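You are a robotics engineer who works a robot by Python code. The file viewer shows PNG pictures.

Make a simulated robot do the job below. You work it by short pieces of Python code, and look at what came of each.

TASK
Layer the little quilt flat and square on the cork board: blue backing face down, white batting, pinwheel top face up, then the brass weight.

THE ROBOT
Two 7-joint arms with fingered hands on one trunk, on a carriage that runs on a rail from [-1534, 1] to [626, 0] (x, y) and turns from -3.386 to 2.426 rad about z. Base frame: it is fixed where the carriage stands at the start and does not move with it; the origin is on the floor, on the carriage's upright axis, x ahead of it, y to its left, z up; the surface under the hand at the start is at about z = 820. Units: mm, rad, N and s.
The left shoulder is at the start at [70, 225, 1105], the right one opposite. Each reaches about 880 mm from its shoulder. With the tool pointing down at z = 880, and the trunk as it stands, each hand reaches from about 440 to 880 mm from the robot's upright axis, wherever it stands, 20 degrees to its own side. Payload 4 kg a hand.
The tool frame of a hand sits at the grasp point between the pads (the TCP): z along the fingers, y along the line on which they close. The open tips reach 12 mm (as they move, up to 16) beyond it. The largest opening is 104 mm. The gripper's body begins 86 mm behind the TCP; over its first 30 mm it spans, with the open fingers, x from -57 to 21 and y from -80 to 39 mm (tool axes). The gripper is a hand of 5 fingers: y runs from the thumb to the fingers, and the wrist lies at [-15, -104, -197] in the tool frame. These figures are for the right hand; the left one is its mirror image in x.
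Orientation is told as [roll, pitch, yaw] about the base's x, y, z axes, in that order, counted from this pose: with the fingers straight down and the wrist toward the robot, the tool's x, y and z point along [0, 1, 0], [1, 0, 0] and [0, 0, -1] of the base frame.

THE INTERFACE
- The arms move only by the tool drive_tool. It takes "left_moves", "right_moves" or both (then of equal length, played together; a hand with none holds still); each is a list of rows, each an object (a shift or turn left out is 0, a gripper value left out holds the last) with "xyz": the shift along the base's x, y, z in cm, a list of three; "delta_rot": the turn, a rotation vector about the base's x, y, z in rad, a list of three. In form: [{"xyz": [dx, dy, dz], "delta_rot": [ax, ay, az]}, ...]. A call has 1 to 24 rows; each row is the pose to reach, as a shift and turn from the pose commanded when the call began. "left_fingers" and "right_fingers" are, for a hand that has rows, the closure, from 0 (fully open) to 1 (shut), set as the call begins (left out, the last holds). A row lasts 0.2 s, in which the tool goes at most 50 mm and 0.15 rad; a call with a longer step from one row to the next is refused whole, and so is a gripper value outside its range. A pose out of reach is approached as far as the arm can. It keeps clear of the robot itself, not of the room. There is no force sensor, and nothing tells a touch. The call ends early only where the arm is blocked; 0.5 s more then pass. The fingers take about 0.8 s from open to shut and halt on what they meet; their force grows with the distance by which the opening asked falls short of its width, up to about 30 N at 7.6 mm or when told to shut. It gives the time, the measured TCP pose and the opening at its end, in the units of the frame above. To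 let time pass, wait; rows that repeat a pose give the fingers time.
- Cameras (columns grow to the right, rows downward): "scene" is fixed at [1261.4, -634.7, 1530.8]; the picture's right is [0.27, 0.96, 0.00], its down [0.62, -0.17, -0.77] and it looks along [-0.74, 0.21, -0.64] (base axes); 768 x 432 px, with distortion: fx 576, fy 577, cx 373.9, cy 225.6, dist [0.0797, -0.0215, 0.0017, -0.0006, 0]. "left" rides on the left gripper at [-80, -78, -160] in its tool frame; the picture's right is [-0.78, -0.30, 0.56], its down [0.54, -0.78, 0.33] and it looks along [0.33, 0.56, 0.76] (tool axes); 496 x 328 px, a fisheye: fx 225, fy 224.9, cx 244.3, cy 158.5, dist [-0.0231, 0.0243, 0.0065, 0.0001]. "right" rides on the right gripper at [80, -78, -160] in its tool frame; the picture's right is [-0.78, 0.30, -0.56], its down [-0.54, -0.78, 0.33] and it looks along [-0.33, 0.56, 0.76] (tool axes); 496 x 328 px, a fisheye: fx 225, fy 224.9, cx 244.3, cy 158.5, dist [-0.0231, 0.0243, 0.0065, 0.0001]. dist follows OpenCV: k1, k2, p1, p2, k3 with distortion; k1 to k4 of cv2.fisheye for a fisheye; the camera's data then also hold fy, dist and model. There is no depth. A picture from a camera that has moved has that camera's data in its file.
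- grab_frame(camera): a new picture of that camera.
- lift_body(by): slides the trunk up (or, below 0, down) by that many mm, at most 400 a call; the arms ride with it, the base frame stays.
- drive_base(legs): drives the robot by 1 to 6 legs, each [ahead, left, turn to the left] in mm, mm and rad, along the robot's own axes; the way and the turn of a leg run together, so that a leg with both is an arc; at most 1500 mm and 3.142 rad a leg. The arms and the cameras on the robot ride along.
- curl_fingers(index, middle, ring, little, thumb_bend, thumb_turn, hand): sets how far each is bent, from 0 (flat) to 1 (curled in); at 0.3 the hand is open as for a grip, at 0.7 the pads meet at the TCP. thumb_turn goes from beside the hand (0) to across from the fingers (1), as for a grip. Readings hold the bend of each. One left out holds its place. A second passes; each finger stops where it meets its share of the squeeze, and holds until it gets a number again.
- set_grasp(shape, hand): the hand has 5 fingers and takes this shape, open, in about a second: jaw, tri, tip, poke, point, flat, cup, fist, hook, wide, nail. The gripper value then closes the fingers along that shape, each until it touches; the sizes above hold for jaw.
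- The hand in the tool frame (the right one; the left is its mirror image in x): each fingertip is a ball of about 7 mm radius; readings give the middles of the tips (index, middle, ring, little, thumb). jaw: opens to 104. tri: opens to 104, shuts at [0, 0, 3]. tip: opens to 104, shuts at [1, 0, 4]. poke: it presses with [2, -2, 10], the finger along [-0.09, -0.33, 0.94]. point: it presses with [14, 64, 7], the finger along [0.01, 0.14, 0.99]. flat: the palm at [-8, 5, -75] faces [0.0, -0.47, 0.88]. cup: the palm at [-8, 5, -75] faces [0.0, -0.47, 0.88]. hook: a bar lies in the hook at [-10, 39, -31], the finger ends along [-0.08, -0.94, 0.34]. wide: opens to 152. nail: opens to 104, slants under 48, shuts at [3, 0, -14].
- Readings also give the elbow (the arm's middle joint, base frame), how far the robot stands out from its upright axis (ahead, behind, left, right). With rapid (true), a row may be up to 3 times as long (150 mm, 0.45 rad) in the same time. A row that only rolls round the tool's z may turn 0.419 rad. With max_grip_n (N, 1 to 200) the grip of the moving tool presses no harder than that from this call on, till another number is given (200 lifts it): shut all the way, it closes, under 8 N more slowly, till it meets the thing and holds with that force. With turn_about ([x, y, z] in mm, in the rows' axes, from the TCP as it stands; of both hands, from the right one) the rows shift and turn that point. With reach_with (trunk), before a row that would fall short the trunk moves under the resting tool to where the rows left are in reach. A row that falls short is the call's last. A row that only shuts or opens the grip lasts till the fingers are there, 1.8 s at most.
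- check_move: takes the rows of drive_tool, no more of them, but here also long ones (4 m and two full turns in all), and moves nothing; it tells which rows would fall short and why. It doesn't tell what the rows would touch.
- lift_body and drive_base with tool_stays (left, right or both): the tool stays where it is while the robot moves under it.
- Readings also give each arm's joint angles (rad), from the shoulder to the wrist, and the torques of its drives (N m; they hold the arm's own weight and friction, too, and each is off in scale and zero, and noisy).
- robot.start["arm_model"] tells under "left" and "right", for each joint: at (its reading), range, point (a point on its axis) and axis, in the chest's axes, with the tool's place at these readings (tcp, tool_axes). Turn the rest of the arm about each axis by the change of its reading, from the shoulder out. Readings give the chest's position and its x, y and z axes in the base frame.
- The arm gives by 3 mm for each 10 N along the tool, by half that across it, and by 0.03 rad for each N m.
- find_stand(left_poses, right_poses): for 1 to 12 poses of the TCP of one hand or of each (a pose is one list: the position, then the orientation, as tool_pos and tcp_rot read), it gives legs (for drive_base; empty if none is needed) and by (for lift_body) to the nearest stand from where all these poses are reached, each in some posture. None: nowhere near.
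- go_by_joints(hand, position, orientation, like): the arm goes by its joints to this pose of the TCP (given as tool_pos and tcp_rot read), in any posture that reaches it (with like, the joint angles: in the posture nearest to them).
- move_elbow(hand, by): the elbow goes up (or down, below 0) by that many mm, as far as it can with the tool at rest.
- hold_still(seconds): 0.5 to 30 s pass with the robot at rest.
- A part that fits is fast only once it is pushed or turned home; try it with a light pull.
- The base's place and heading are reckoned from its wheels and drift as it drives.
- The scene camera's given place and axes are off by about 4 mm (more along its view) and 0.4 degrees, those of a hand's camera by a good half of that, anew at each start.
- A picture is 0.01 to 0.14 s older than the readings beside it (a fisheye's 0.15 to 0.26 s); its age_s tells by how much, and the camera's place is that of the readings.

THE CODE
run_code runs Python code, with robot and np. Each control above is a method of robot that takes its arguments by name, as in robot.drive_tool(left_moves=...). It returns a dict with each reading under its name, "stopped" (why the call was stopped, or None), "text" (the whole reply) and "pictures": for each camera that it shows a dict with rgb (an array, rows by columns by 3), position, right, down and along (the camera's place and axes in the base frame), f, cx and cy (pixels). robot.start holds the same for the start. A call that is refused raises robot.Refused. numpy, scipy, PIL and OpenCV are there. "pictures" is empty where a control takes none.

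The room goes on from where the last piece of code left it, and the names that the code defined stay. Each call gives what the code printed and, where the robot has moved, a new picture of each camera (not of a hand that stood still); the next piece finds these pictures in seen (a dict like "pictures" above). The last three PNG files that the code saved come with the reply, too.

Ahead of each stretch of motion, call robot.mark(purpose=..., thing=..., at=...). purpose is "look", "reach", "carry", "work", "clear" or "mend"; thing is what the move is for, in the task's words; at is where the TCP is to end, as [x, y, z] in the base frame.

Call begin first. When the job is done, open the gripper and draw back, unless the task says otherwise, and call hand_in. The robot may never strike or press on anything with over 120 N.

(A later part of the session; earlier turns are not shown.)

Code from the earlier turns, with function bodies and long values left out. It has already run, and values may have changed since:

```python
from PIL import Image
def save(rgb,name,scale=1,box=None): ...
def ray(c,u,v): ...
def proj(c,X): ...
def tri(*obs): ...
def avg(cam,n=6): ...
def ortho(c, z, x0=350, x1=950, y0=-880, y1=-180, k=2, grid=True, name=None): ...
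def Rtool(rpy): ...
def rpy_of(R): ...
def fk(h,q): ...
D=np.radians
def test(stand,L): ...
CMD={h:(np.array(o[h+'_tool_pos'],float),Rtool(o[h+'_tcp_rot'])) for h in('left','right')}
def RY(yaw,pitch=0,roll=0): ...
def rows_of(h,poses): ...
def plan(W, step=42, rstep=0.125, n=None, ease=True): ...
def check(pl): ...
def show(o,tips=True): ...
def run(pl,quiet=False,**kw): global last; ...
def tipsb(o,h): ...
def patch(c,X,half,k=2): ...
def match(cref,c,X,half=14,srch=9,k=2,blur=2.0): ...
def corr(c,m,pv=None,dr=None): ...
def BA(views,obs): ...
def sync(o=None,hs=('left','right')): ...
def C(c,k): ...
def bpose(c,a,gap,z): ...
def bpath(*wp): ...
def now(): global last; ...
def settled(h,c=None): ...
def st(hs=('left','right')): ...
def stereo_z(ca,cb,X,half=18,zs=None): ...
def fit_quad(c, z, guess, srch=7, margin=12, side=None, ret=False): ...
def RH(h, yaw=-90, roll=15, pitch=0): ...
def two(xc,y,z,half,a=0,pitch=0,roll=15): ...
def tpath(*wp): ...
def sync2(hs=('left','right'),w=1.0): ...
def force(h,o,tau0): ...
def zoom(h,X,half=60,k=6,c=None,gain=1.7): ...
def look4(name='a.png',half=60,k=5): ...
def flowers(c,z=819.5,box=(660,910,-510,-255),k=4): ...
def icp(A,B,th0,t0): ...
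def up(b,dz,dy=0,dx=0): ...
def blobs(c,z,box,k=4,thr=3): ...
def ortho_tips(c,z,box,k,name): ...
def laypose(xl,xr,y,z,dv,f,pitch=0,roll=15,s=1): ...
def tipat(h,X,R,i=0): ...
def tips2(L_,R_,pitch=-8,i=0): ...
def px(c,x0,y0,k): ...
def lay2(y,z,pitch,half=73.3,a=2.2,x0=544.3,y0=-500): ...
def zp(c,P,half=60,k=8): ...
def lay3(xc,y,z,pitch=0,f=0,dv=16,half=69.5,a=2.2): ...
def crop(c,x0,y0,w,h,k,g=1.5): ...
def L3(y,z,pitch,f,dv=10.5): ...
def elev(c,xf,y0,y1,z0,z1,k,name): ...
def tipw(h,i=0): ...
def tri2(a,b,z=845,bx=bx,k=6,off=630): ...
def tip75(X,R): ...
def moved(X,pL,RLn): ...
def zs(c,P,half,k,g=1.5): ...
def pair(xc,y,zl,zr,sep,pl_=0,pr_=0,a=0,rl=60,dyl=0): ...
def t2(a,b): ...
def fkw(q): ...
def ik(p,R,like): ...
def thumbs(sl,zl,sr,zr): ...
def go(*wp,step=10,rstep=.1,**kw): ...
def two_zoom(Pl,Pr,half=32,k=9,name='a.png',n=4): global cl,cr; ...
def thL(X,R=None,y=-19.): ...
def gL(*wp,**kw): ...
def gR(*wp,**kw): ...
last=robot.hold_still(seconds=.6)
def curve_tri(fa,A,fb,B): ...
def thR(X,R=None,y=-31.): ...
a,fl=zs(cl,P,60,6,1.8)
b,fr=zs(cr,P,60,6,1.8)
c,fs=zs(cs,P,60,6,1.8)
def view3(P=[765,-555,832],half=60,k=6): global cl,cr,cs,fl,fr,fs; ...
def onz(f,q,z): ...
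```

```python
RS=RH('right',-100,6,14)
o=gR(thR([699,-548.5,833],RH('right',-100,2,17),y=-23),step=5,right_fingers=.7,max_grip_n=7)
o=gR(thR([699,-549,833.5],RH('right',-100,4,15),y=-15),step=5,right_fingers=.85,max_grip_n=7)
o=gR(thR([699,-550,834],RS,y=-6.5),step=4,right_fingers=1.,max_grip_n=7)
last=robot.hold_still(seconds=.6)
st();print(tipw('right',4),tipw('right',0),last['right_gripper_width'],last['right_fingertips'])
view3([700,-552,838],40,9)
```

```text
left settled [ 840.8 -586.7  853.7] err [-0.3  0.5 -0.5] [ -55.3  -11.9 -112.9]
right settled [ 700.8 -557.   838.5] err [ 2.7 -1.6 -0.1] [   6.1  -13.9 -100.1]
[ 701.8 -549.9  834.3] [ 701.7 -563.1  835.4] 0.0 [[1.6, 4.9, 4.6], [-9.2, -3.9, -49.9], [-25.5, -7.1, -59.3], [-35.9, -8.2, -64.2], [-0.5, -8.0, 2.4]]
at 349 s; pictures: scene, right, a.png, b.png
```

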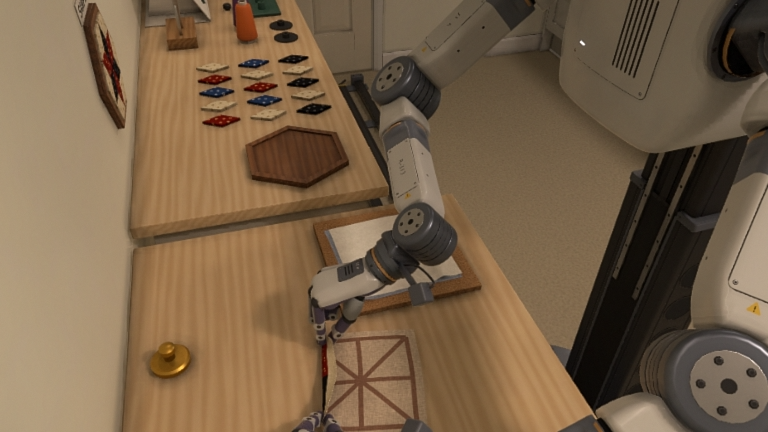

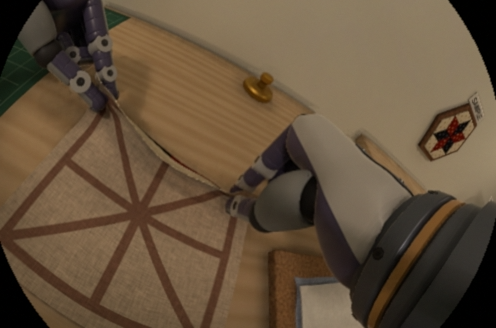

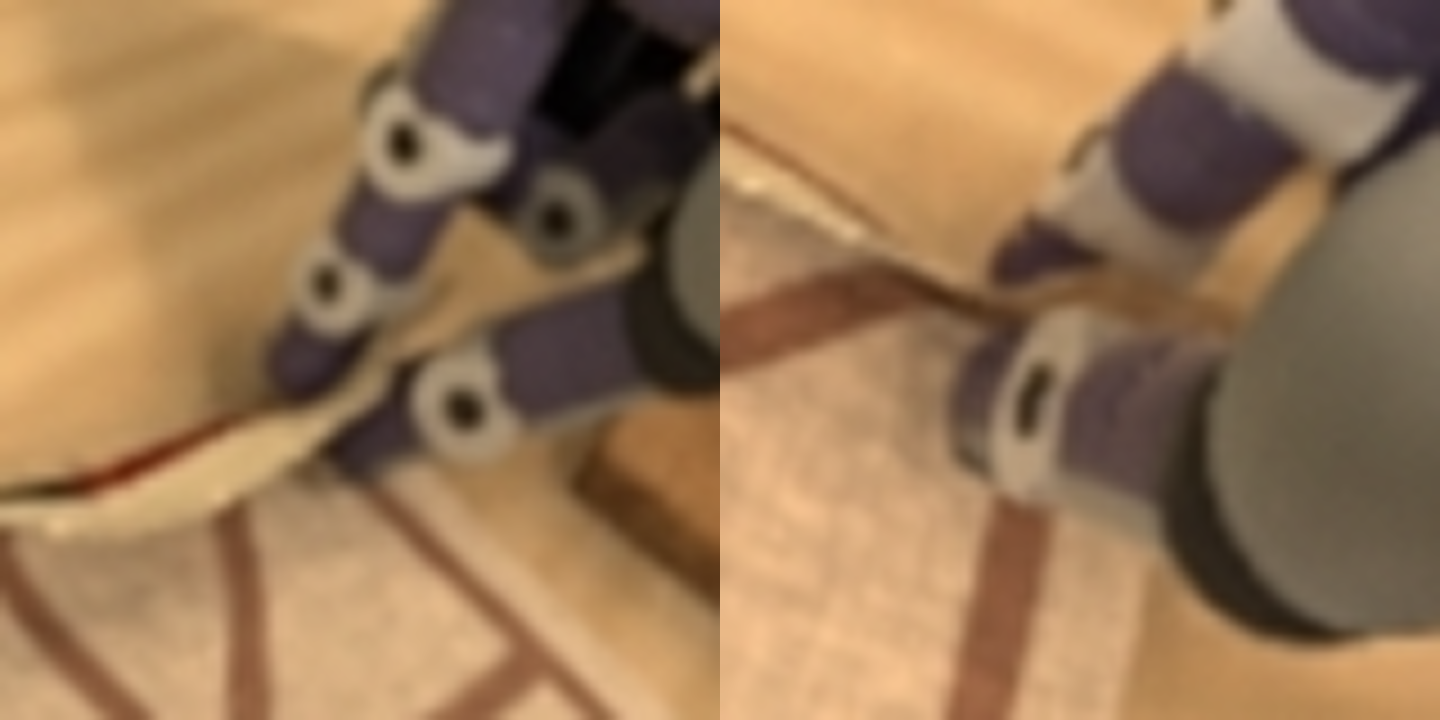

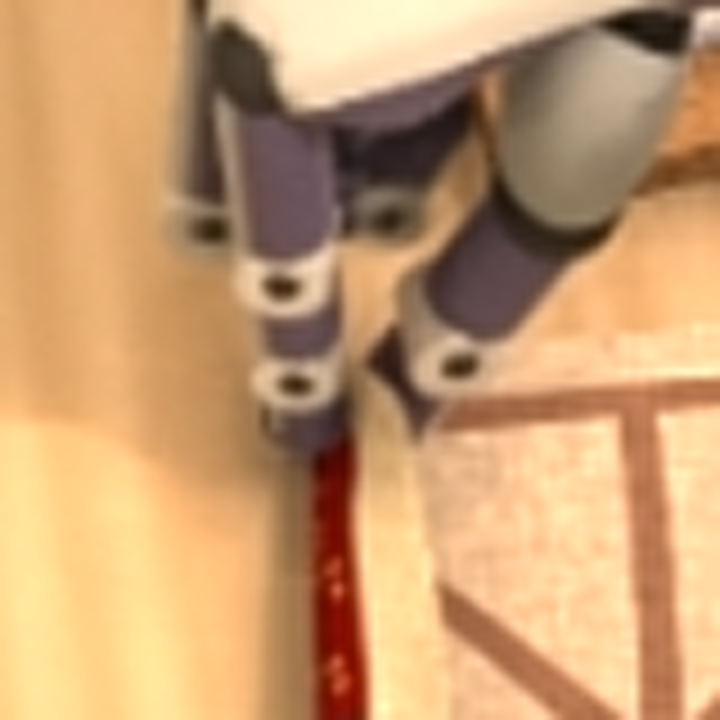

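```python
oL2=(np.array(last['left_fingertips'][0])+np.array(last['left_fingertips'][4]))/2
oR2=(np.array(last['right_fingertips'][0])+np.array(last['right_fingertips'][4]))/2
print(oL2,oR2)
PL=CMD['left'][0]+CMD['left'][1]@oL2;PR=CMD['right'][0]+CMD['right'][1]@oR2
print(PL,PR,np.linalg.norm(PL-PR))
def pp(xc,y,z,a=3,pl_=0,pr_=0,sep=141,dz=0,dy=0,yl=-6,rl=55,rr=8):
    e=np.array([np.cos(D(a)),np.sin(D(a)),0]);A_,B_=RH('left',-90+a+yl,rl,pl_),RH('right',-90+a,rr,pr_)
    c=np.array([xc,y,z],float);d=np.array([0,dy/2,dz/2])
    return {'left':(c+sep/2*e+d-A_@oL2,A_),'right':(c-sep/2*e-d-B_@oR2,B_)}
W1=[pp(768,-568,875,-11,10,10,dz=8,yl=-10),pp(766,-545,945,-6,5,5,yl=-8),pp(755,-520,1015,-1),pp(660,-505,1035,2),pp(545,-500,1030,3)]
pl=plan(tpath(*W1),step=26,rstep=.1);print(len(pl['left']),check(pl))
```

```text
[-0.95  1.1   4.2 ] [ 0.55 -1.55  3.5 ]
[ 836.89  -586.949  852.834] [ 699.125 -554.972  834.908] 142.5593709172287
18 every row is in reach
left fingertips at the last pose, as now bent (base frame): [[614.0, -502.0, 1030.0], [673.0, -495.0, 1058.0], [688.0, -494.0, 1049.0], [698.0, -495.0, 1041.0], [616.0, -490.0, 1029.0]]
right fingertips at the last pose, as now bent (base frame): [[476.0, -510.0, 1029.0], [456.0, -504.0, 1091.0], [439.0, -502.0, 1095.0], [427.0, -502.0, 1099.0], [474.0, -498.0, 1030.0]]
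at 353 s; pictures: scene
```

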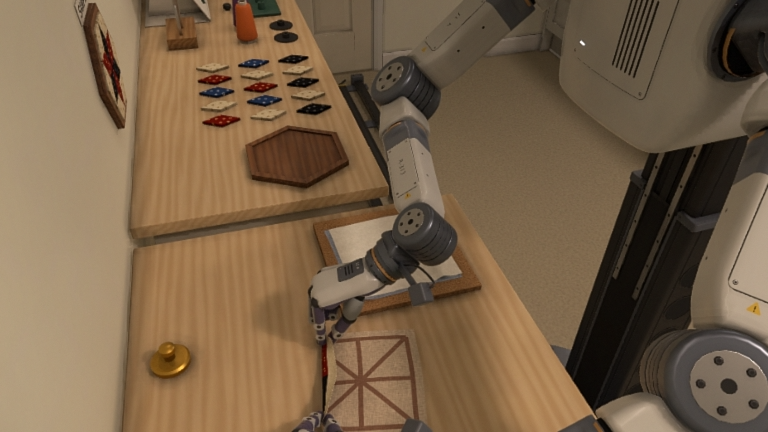

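```python
robot.mark(purpose='carry',thing='pinwheel top',at=[545,-500,1030])
S=139.5
o=go(pp(768,-568,875,-11,10,10,sep=S,dz=8,yl=-10),pp(766,-545,945,-6,5,5,sep=S,yl=-8),pp(750,-520,1022,-1,sep=S),step=20)
st();print(last['left_gripper_width'],last['right_gripper_width'])
cs=C(avg('scene',4),'scene');cl=C(avg('left',4),'left');cr=C(avg('right',4),'right')
P=[750,-520,960]
a,fl=zs(cl,P,110,3,1.8);b,fr=zs(cr,P,110,3,1.8);c,fs=zs(cs,P,110,3,1.8)
Image.fromarray(np.concatenate([a,b,c],1)).save('a.png')
```

```text
left settled [ 824.4 -519.3 1023.9] err [0.5 1.3 0.3] [-55.   -0.2 -96.8]
right settled [ 678.1 -519.  1025.2] err [-1.1  1.3 -0.2] [  8.3   0.  -91.1]
0.0 0.0
at 357 s; pictures: scene, right, left, a.png
```

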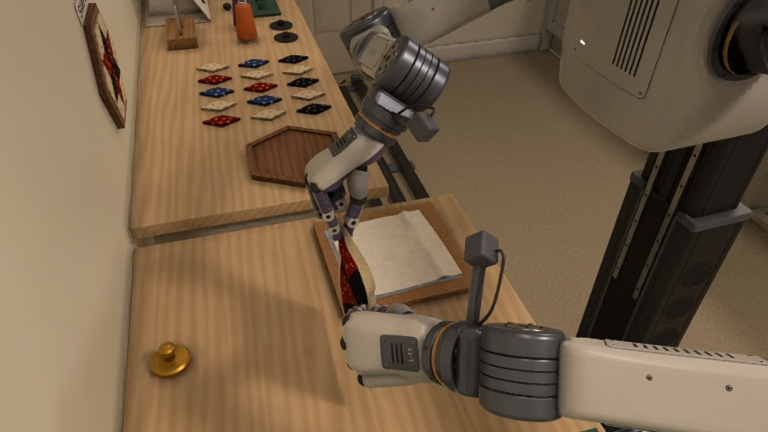

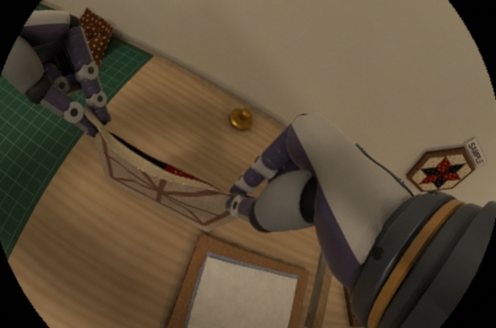

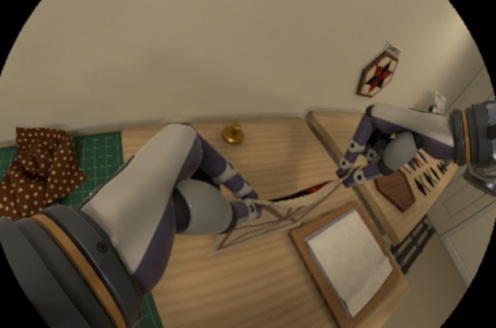

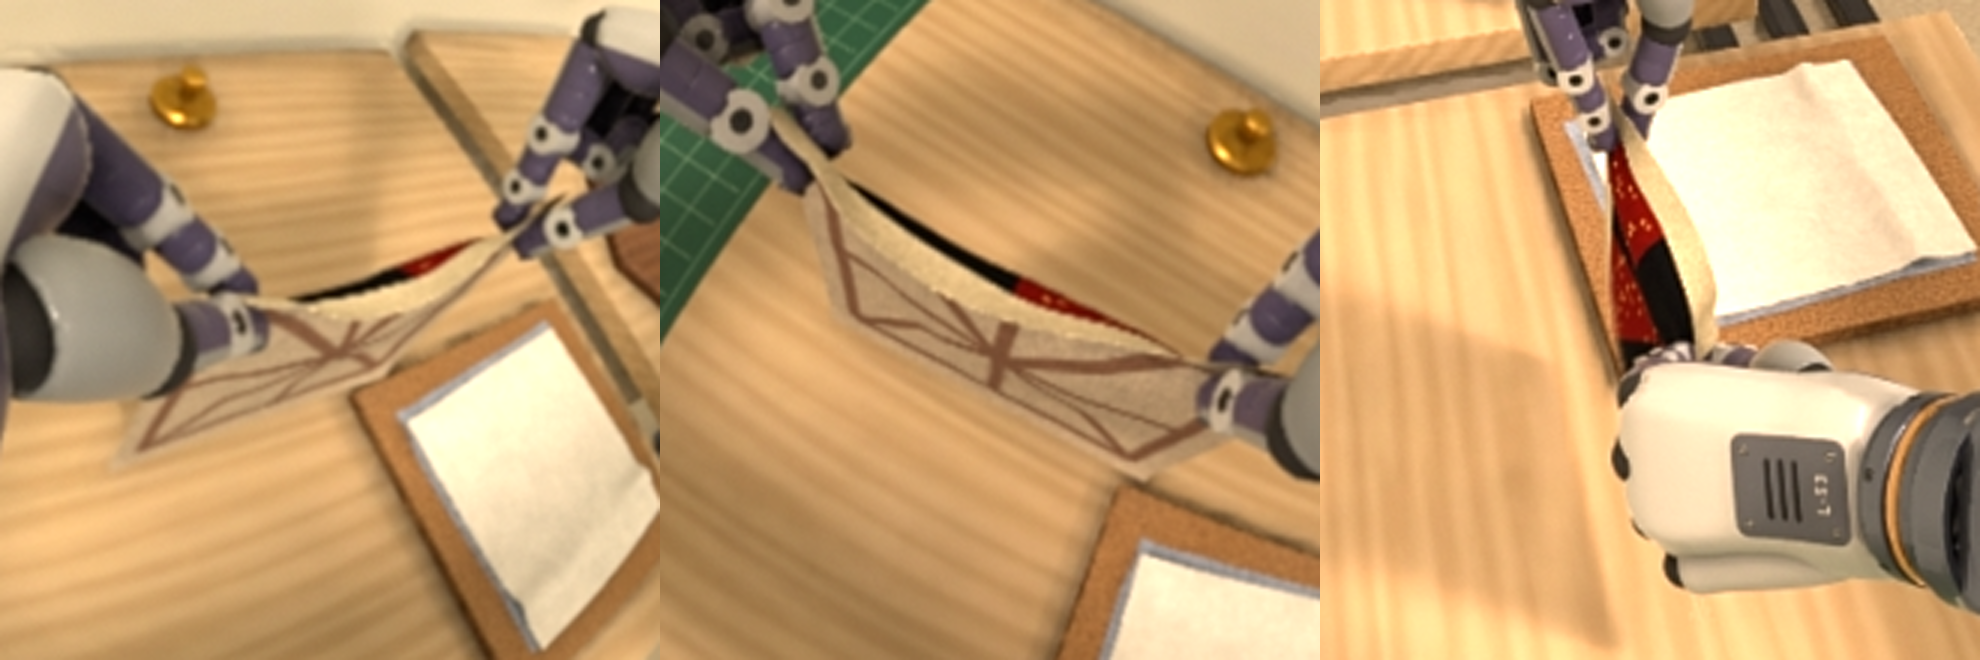

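```python
P=[750,-520,930]
a,fl=zs(cl,P,100,5,2.0);b,fr=zs(cr,P,100,5,2.0)
Image.fromarray(a).save('a.png');Image.fromarray(b).save('b.png')
```

```text
at 357 s; pictures: a.png, b.png
```

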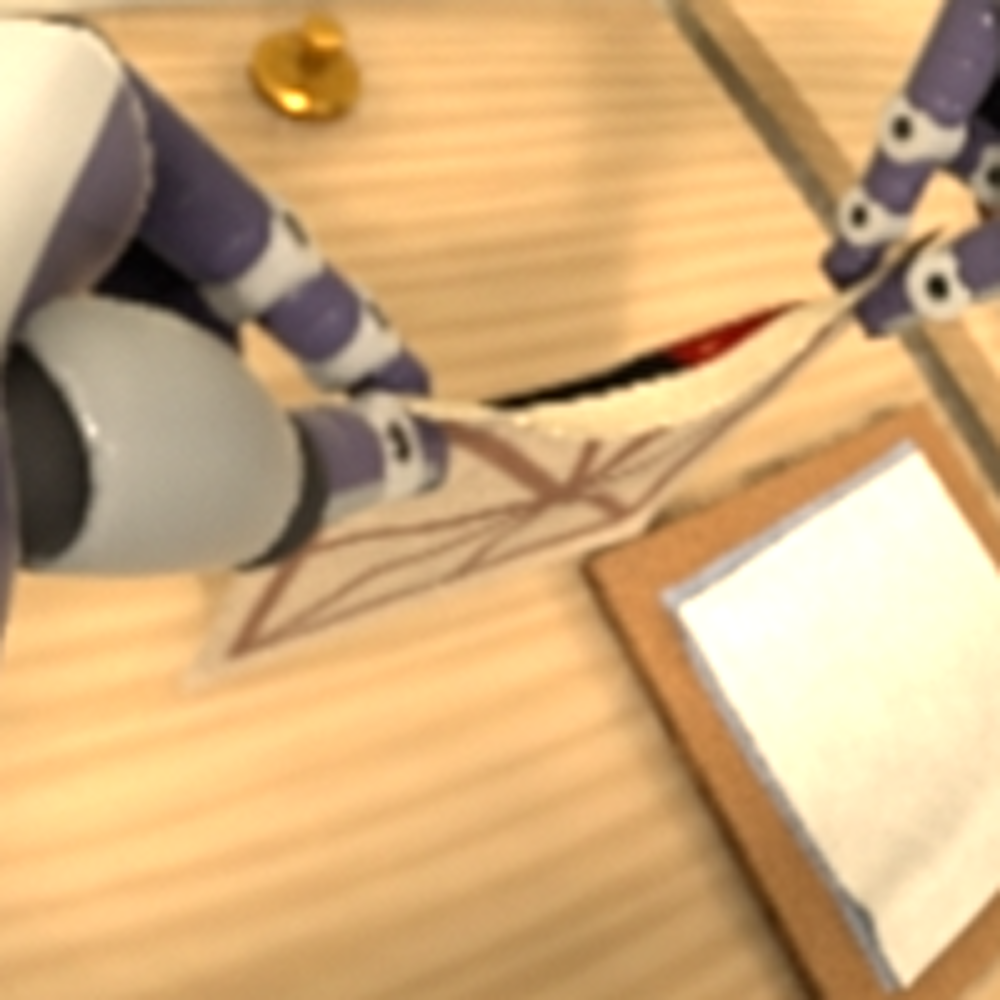

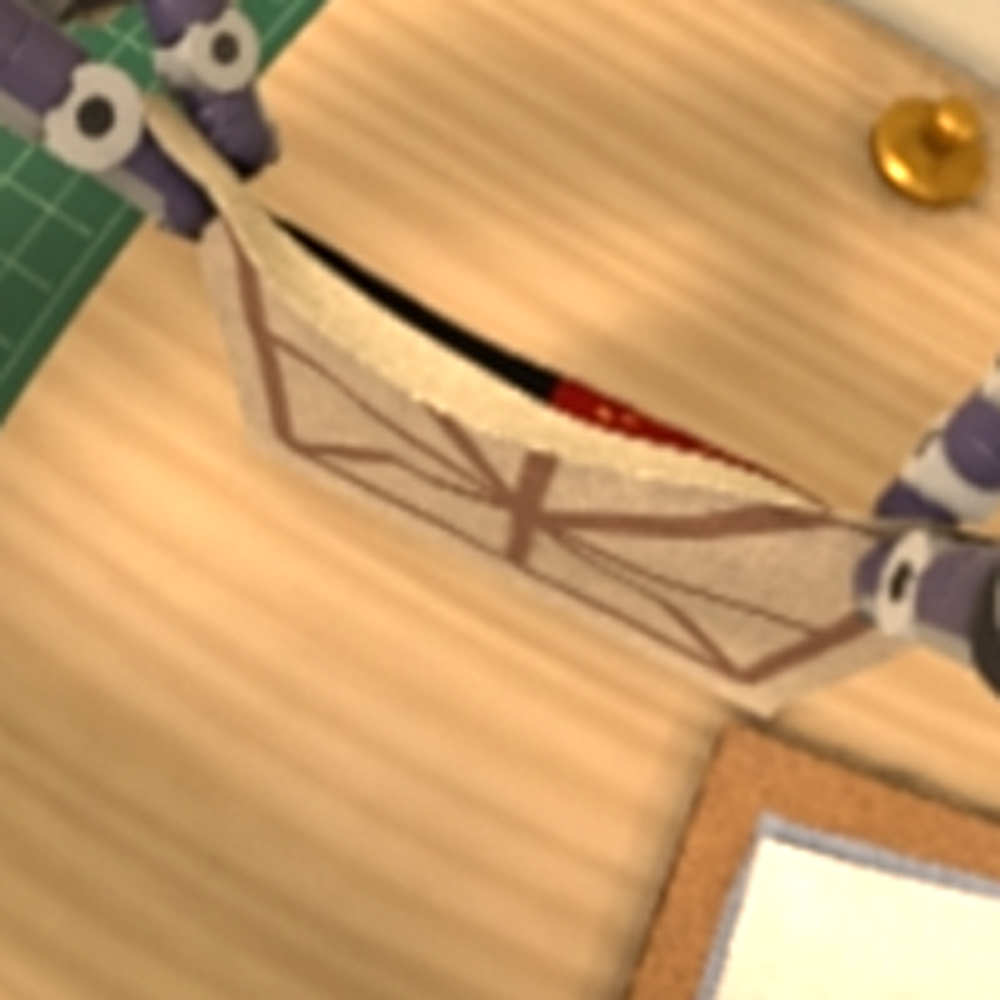

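```python
print('BL',tri(fl(180,690),fr(250,450)),'seamBL',tri(fl(236,655),fr(295,447)))
print('BR',tri(fl(640,535),fr(765,715)),'seamBR',tri(fl(630,510),fr(745,677)))
print('centre',tri(fl(565,492),fr(528,512)))
print('rb at border',tri(fl(675,365),fr(552,402)))
print('TL',tri(fl(345,398),fr(152,100)))
curve_tri(fl,[(540,433),(600,437),(660,426),(720,408)],fr,[(260,275),(330,340),(420,398),(520,440),(620,468),(720,490),(810,510)])
print('weight knob',tri(fl(325,33),fr(957,117)),'base',tri(fl(305,72),fr(930,150)))
print('white far-left',tri(fl(678,606),fr(762,835)),'blue',tri(fl(662,594),fr(760,814)))
print(tipw('left',4),tipw('left',0),tipw('right',4),tipw('right',0))
```

```text
BL (array([ 832.6, -516. ,  857.1]), [1.4, 1.4]) seamBL (array([ 816.8, -519.4,  872. ]), [2.4, 2.4])
BR (array([ 654.6, -514.2,  859. ]), [3.0, 3.0]) seamBR (array([ 668.4, -519.4,  877.4]), [1.8, 1.8])
centre (array([ 743.4, -514.5,  949. ]), [1.2, 1.2])
rb at border (array([ 746.3, -516.3, 1010.3]), [0.7, 0.7])
TL (array([ 834.3, -520.2, 1029.2]), [0.5, 0.5])
(540, 433) (array([ 799.1, -505.5, 1024.6]), [0.0, 0.0]) [260. 275.]
(600, 437) (array([ 777.2, -505.3, 1012.6]), [0.4, 0.4]) [370. 366.]
(660, 426) (array([ 771. , -500.8, 1022.9]), [1.0, 1.0]) [389. 378.]
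(720, 408) (array([ 767.7, -496.1, 1036.2]), [1.0, 1.0]) [392. 380.]
weight knob (array([ 668.5, -777.5,  855.6]), [1.4, 1.4]) base (array([ 668.1, -780.9,  825.8]), [1.1, 1.1])
white far-left (array([ 635.2, -483.8,  834. ]), [0.7, 0.7]) blue (array([ 637.6, -490.8,  831.7]), [0.4, 0.4])
[ 821.5 -514.2 1021.8] [ 818.7 -524.6 1022.3] [ 679.7 -512.1 1021.4] [ 680.1 -526.  1020.5]
at 361 s; pictures: none, as the robot has not moved
```

```python
S=142
o=go(pp(660,-505,1026,1.5,sep=141),pp(549,-496,1016,3,sep=S),step=20)
last=robot.hold_still(seconds=.6)
st();print(last['left_gripper_width'],last['right_gripper_width'])
cs=C(avg('scene',4),'scene');cl=C(avg('left',4),'left');cr=C(avg('right',4),'right')
P=[545,-490,925]
a,fl=zs(cl,P,100,5,2.0);b,fr=zs(cr,P,100,5,2.0);c,fs=zs(cs,P,90,5,1.8)
Image.fromarray(a).save('a.png');Image.fromarray(b).save('b.png');Image.fromarray(c).save('c.png')
```

```text
left settled [ 624.3 -490.7 1018.1] err [0.4 0.7 0.4] [-55.1  -0.1 -92.7]
right settled [ 477.4 -501.8 1019.8] err [ 0.2 -0.5  0.5] [  8.    0.1 -87.1]
0.0 0.0
at 370 s; pictures: scene, right, left, a.png, b.png, c.png
```

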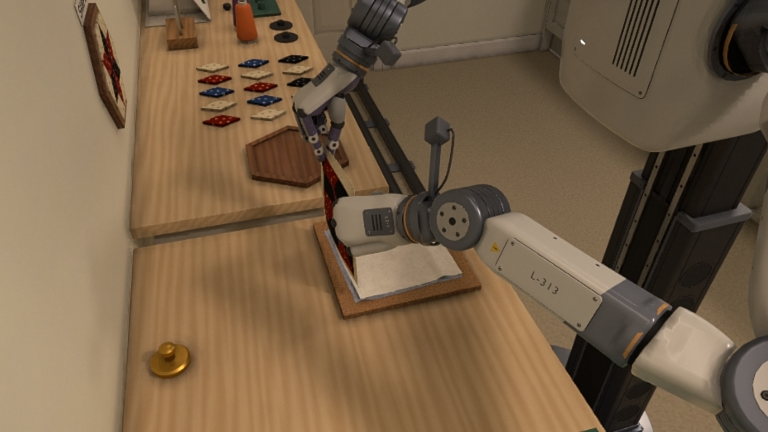

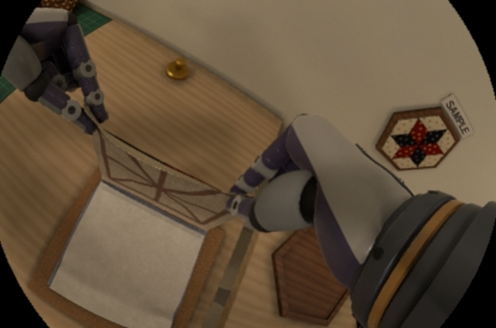

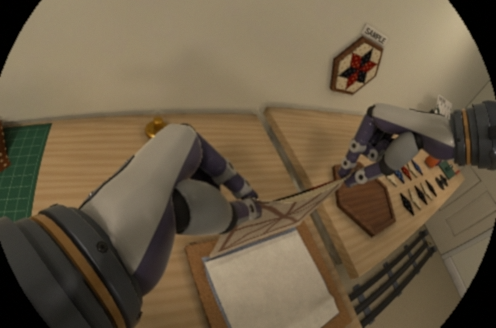

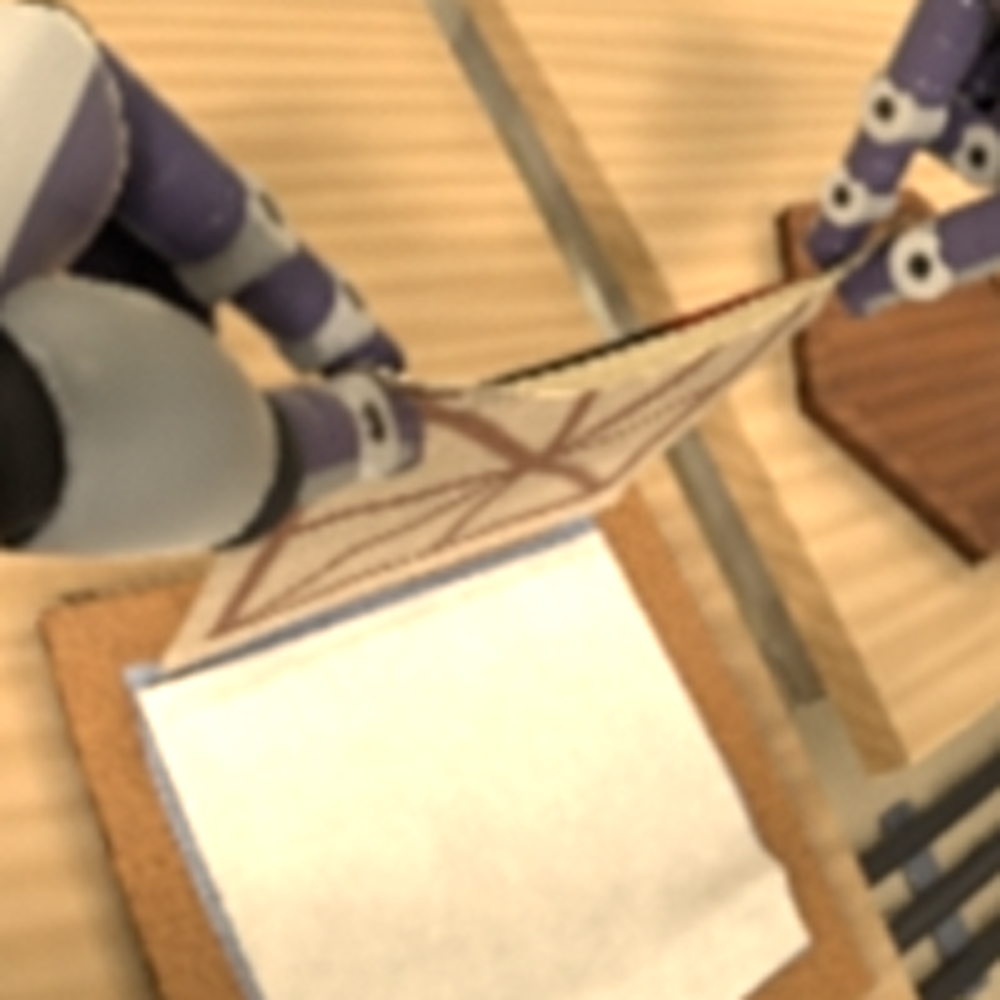

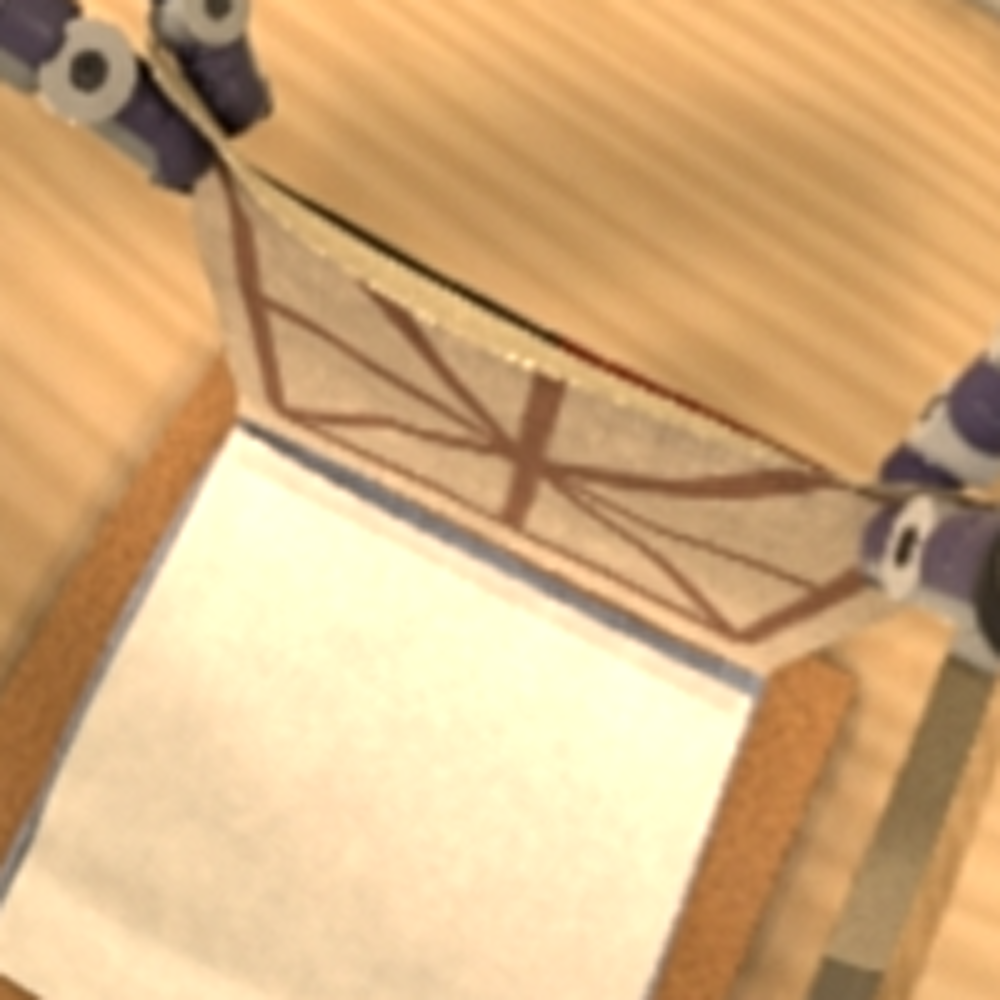

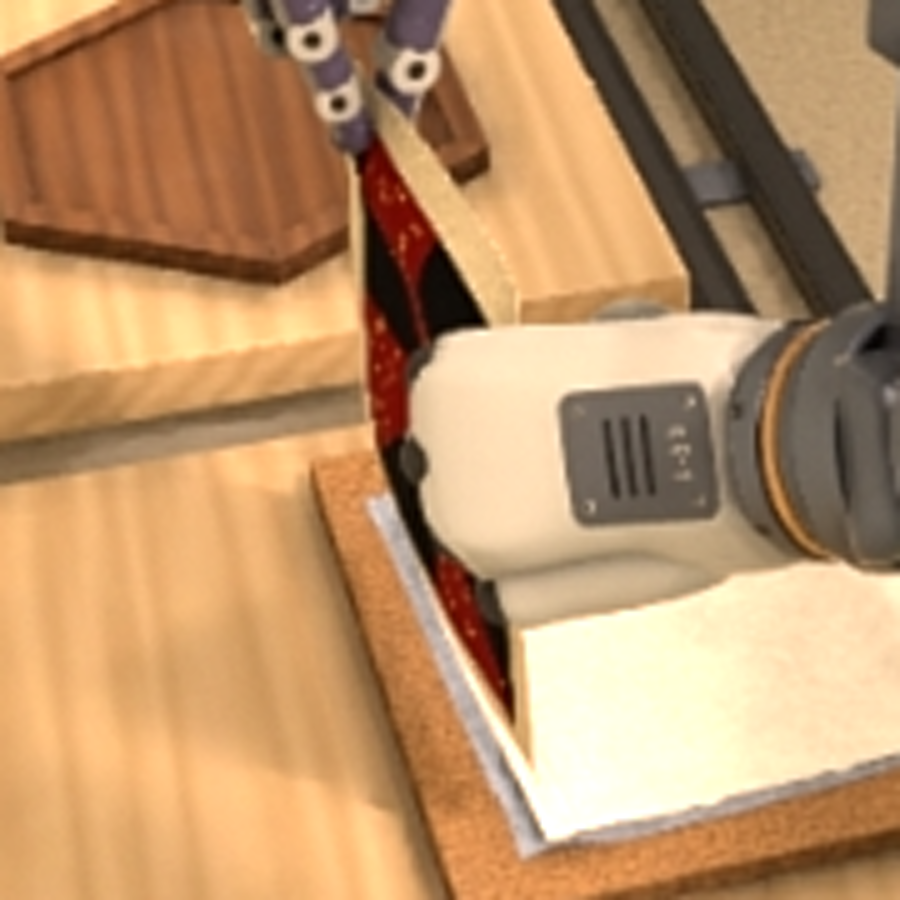

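```python
print('BL',tri(fl(160,673),fr(238,415)),tri(fl(160,673),fr(238,415),fs(535,772)),'seamBL',tri(fl(218,633),fr(283,408)))
print('BR',tri(fl(610,507),fr(763,680)),'seamBR',tri(fl(597,487),fr(743,637)))
print('centre',tri(fl(535,462),fr(528,462)))
print('white FL',tri(fl(137,689),fr(237,428)),tri(fl(137,689),fr(237,428),fs(547,840)),'FR',tri(fl(597,529),fr(753,698)))
print('blue FL',tri(fl(122,670),fs(525,857)),'FR',onz(fs,(367,500),831))
print('white NR',onz(fl,(812,940),835))
print('rb at border',tri(fl(683,320),fr(563,346)))
```

```text
BL (array([ 632.8, -483.6,  858. ]), [1.0, 1.0]) (array([ 632.1, -484.2,  860.3]), [2.3, 0.1, 2.3]) seamBL (array([ 617.4, -488.7,  875.1]), [2.0, 2.0])
BR (array([ 454. , -499.7,  851.8]), [1.2, 1.2]) seamBR (array([ 468.7, -504.3,  868.4]), [1.5, 1.5])
centre (array([ 544.3, -494.4,  944.7]), [1.4, 1.4])
white FL (array([ 636.5, -483.9,  839.1]), [0.8, 0.8]) (array([ 636.9, -484.4,  835.7]), [1.3, 1.1, 0.8]) FR (array([ 450.7, -496.9,  834.6]), [1.1, 1.1])
blue FL (array([ 637.2, -491.8,  829.3]), [0.2, 0.2]) FR [ 450.4 -505.1  831. ]
white NR [ 439.3 -313.8  835. ]
rb at border (array([ 545. , -492.8, 1016.3]), [1.3, 1.3])
at 370 s; pictures: none, as the robot has not moved
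```

```python
def lp(d,h,a=3.8,pl_=0,pr_=0,dx=0,**kw):
    n=np.array([-np.sin(D(3.8)),np.cos(D(3.8))]);c=np.array([549.3+dx,-489.5])+d*n
    kw.setdefault('sep',S)
    return pp(c[0],c[1],836.5+h,a,pl_,pr_,**kw)
robot.mark(purpose='carry',thing='pinwheel top',at=[540,-335,852])
o=go(lp(-3.5,165,2.6),lp(9,159,2.8),lp(26,148,3.2),lp(56,120),lp(87,90),lp(116,60),lp(138,37),step=11)
st();print(last['left_gripper_width'],last['right_gripper_width'])
cs=C(avg('scene',4),'scene');cl=C(avg('left',4),'left');cr=C(avg('right',4),'right')
P=[540,-410,840]
a,fl=zs(cl,P,110,4,1.8);b,fr=zs(cr,P,110,4,1.8);c,fs=zs(cs,P,90,5,1.8)
Image.fromarray(np.concatenate([a,b],1)).save('a.png');Image.fromarray(c).save('c.png')
```

```text
left settled [ 616.  -345.7  874.5] err [ 1.   0.4 -0.6] [-55.2  -0.1 -92.3]
right settled [ 468.1 -356.9  877. ] err [-0.3  1.2  0.1] [  8.    0.2 -86.6]
0.0 0.0
at 376 s; pictures: scene, right, left, a.png, c.png
```

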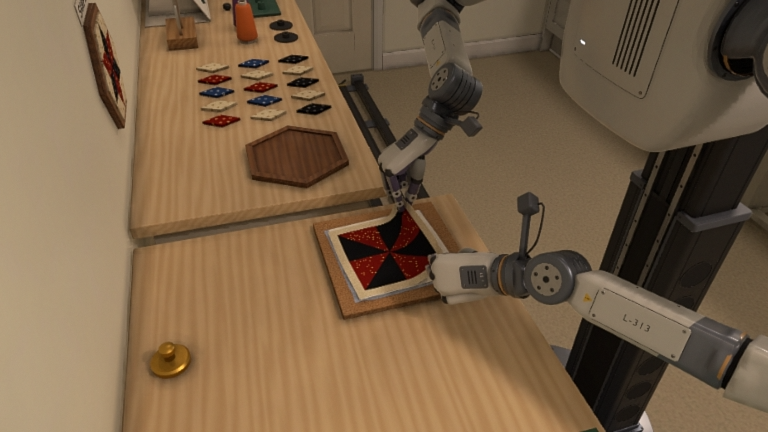

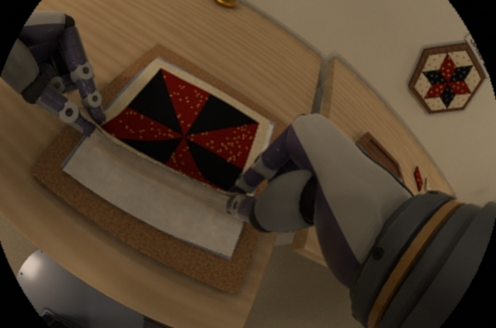

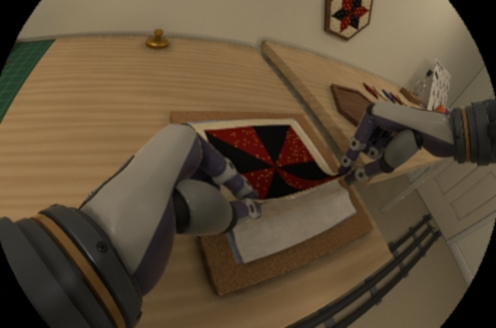

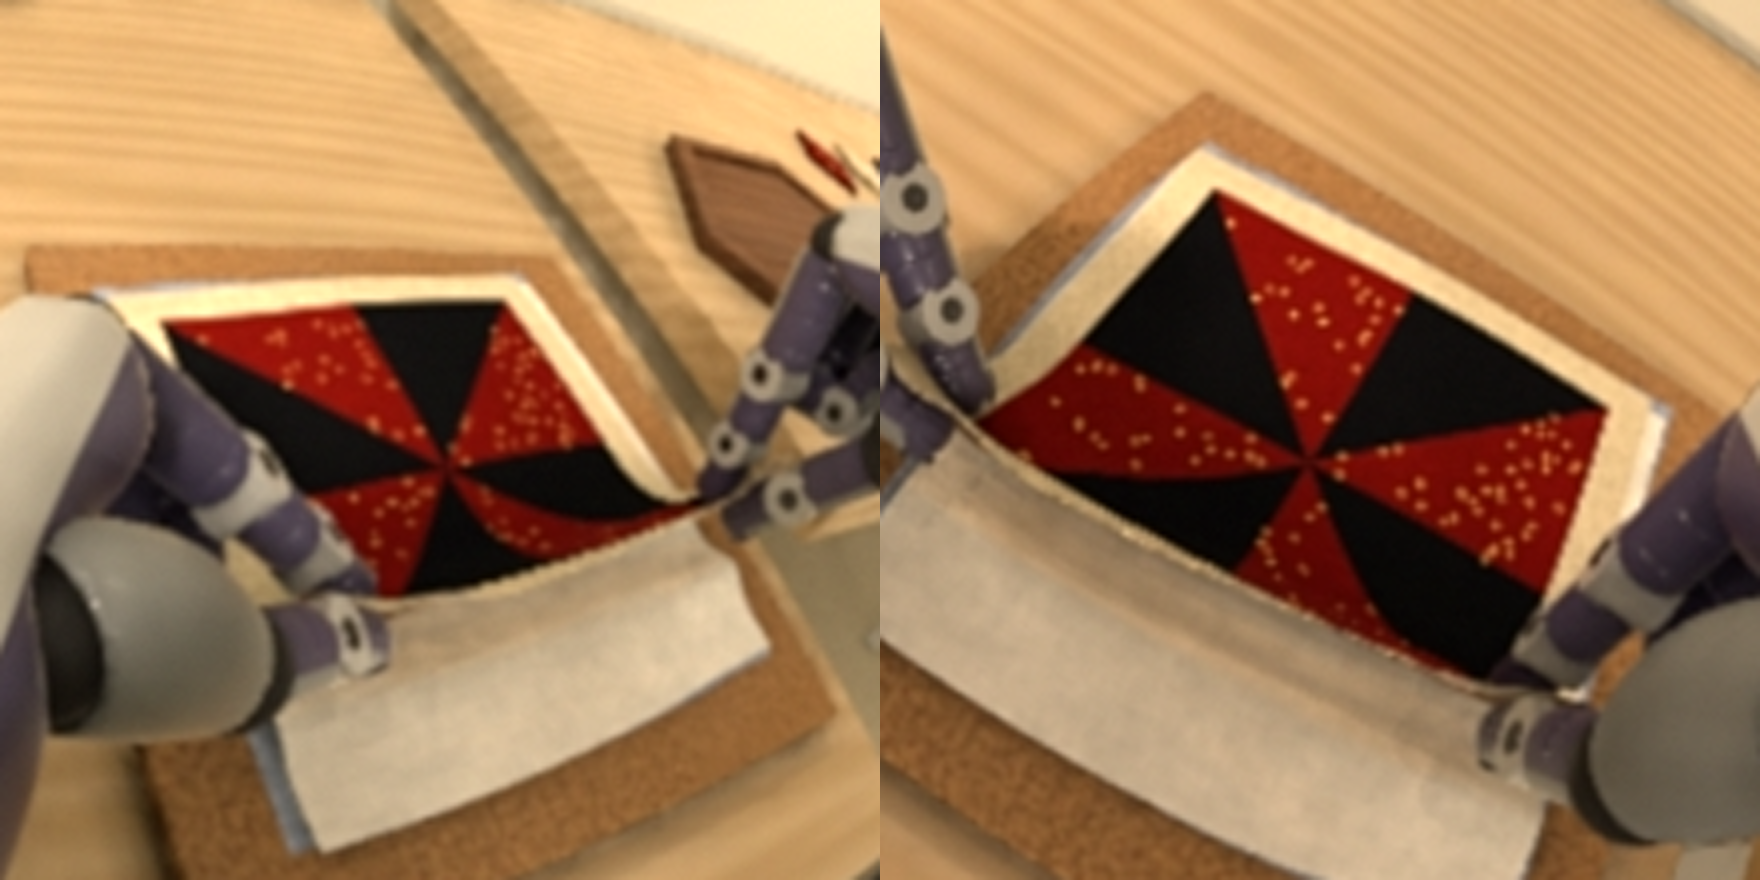

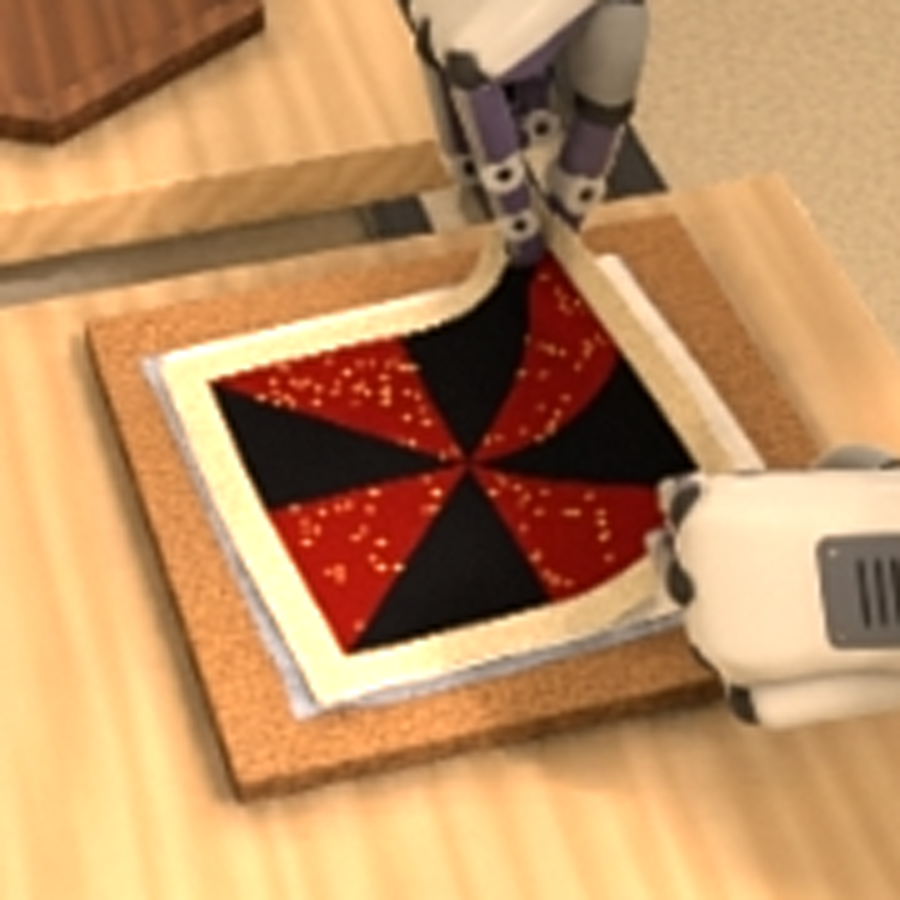

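```python
cen=tri(fl(447,466),fr(430,463),fs(468,464));print('centre',cen)
A=tri(fl(162,321),fr(335,188),fs(345,654));B=tri(fl(507,301),fr(728,409),fs(209,381));print(A,B,np.degrees(np.arctan2(A[0][1]-B[0][1],A[0][0]-B[0][0])))
print('white near L',onz(fl,(321,854),834),'blue near L',onz(fl,(292,856),831),'white near R',tri(fl(769,650),fs(617,255)))
print('blue far L',tri(fr(325,141),fs(299,717)),'blue far R',tri(fr(792,410),fs(143,360)))
print('top far L',tri(fr(325,152),fs(318,703)), 'white far R', tri(fr(785,420),fs(160,357)))
im=ortho(cs,836,410,670,-530,-270,4,grid=False);Image.fromarray((im*1.5).clip(0,255).astype(np.uint8)).save('a.png')
```

```text
centre (array([ 540.4, -405. ,  834.7]), [1.2, 0.4, 0.9])
(array([ 620. , -471.2,  836.5]), [1.7, 1.3, 0.9]) (array([ 471.2, -483.9,  834.6]), [1.5, 0.9, 1.1]) 4.87834142420101
white near L [ 623.2 -299.8  834. ] blue near L [ 629.  -301.7  831. ] white near R (array([ 438.6, -313.4,  831.5]), [0.5, 0.5])
blue far L (array([ 640.5, -492.5,  832.6]), [0.2, 0.2]) blue far R (array([ 450.1, -505.1,  831.6]), [0.7, 0.7])
top far L (array([ 636.5, -485.8,  833.8]), [0.6, 0.6]) white far R (array([ 451.1, -498.6,  832. ]), [0.4, 0.4])
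at 376 s; pictures: a.png
```

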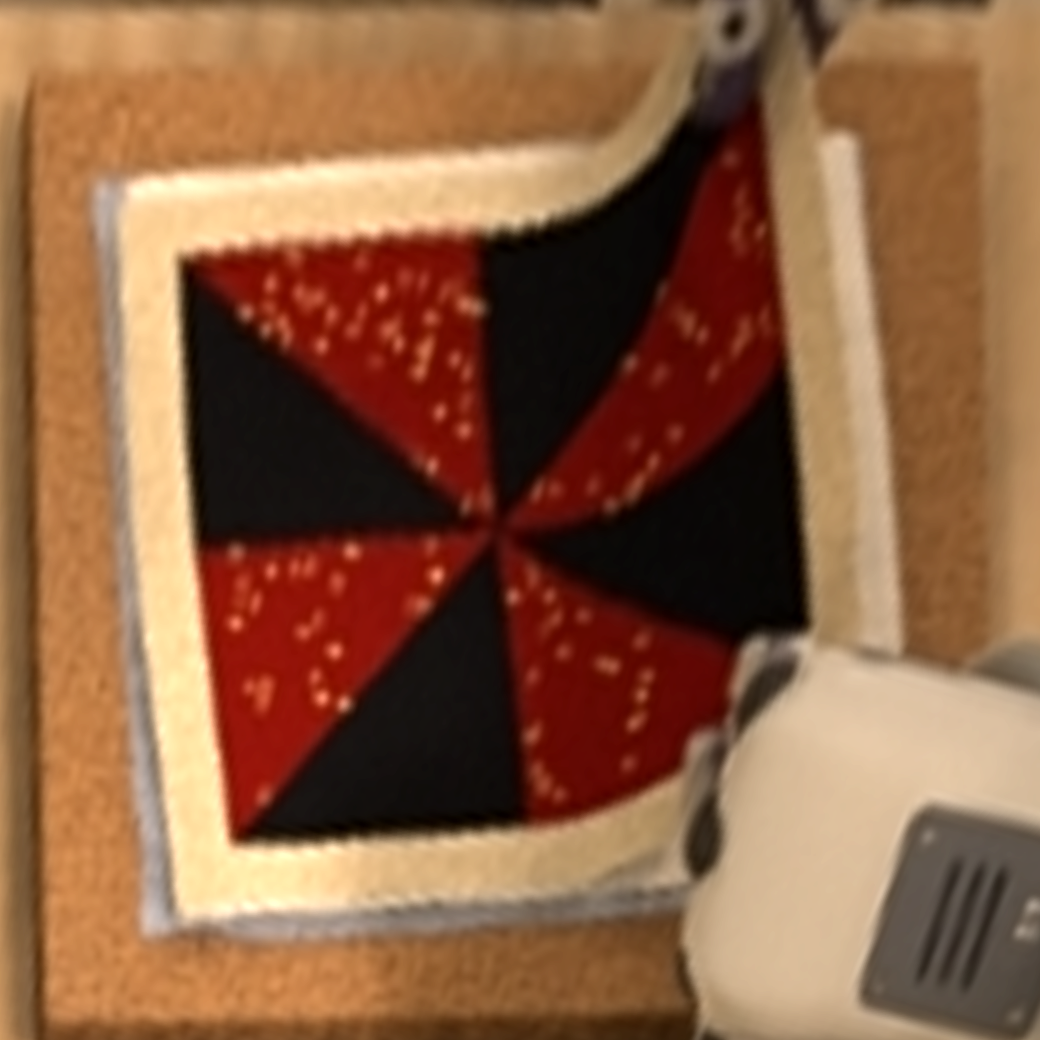

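```python
o=go(lp(151,36,dx=-1.5),lp(157,23,dx=-2.5),lp(157.5,14,dx=-2.5),step=5)
st();print(last['left_gripper_width'],last['right_gripper_width'])
cs=C(avg('scene',4),'scene');cl=C(avg('left',4),'left');cr=C(avg('right',4),'right')
P=[540,-380,840]
a,fl=zs(cl,P,110,4,1.8);b,fr=zs(cr,P,110,4,1.8);c,fs=zs(cs,P,90,5,1.8)
Image.fromarray(np.concatenate([a,b],1)).save('a.png');Image.fromarray(c).save('c.png')
```

```text
left settled [ 611.3 -326.4  852.4] err [0.1 0.3 0.3] [-55.2  -0.1 -92.3]
right settled [ 464.3 -338.8  853.1] err [-0.3 -0.2 -0.8] [  8.    0.1 -86.6]
0.0 0.0
at 380 s; pictures: scene, right, left, a.png, c.png
```

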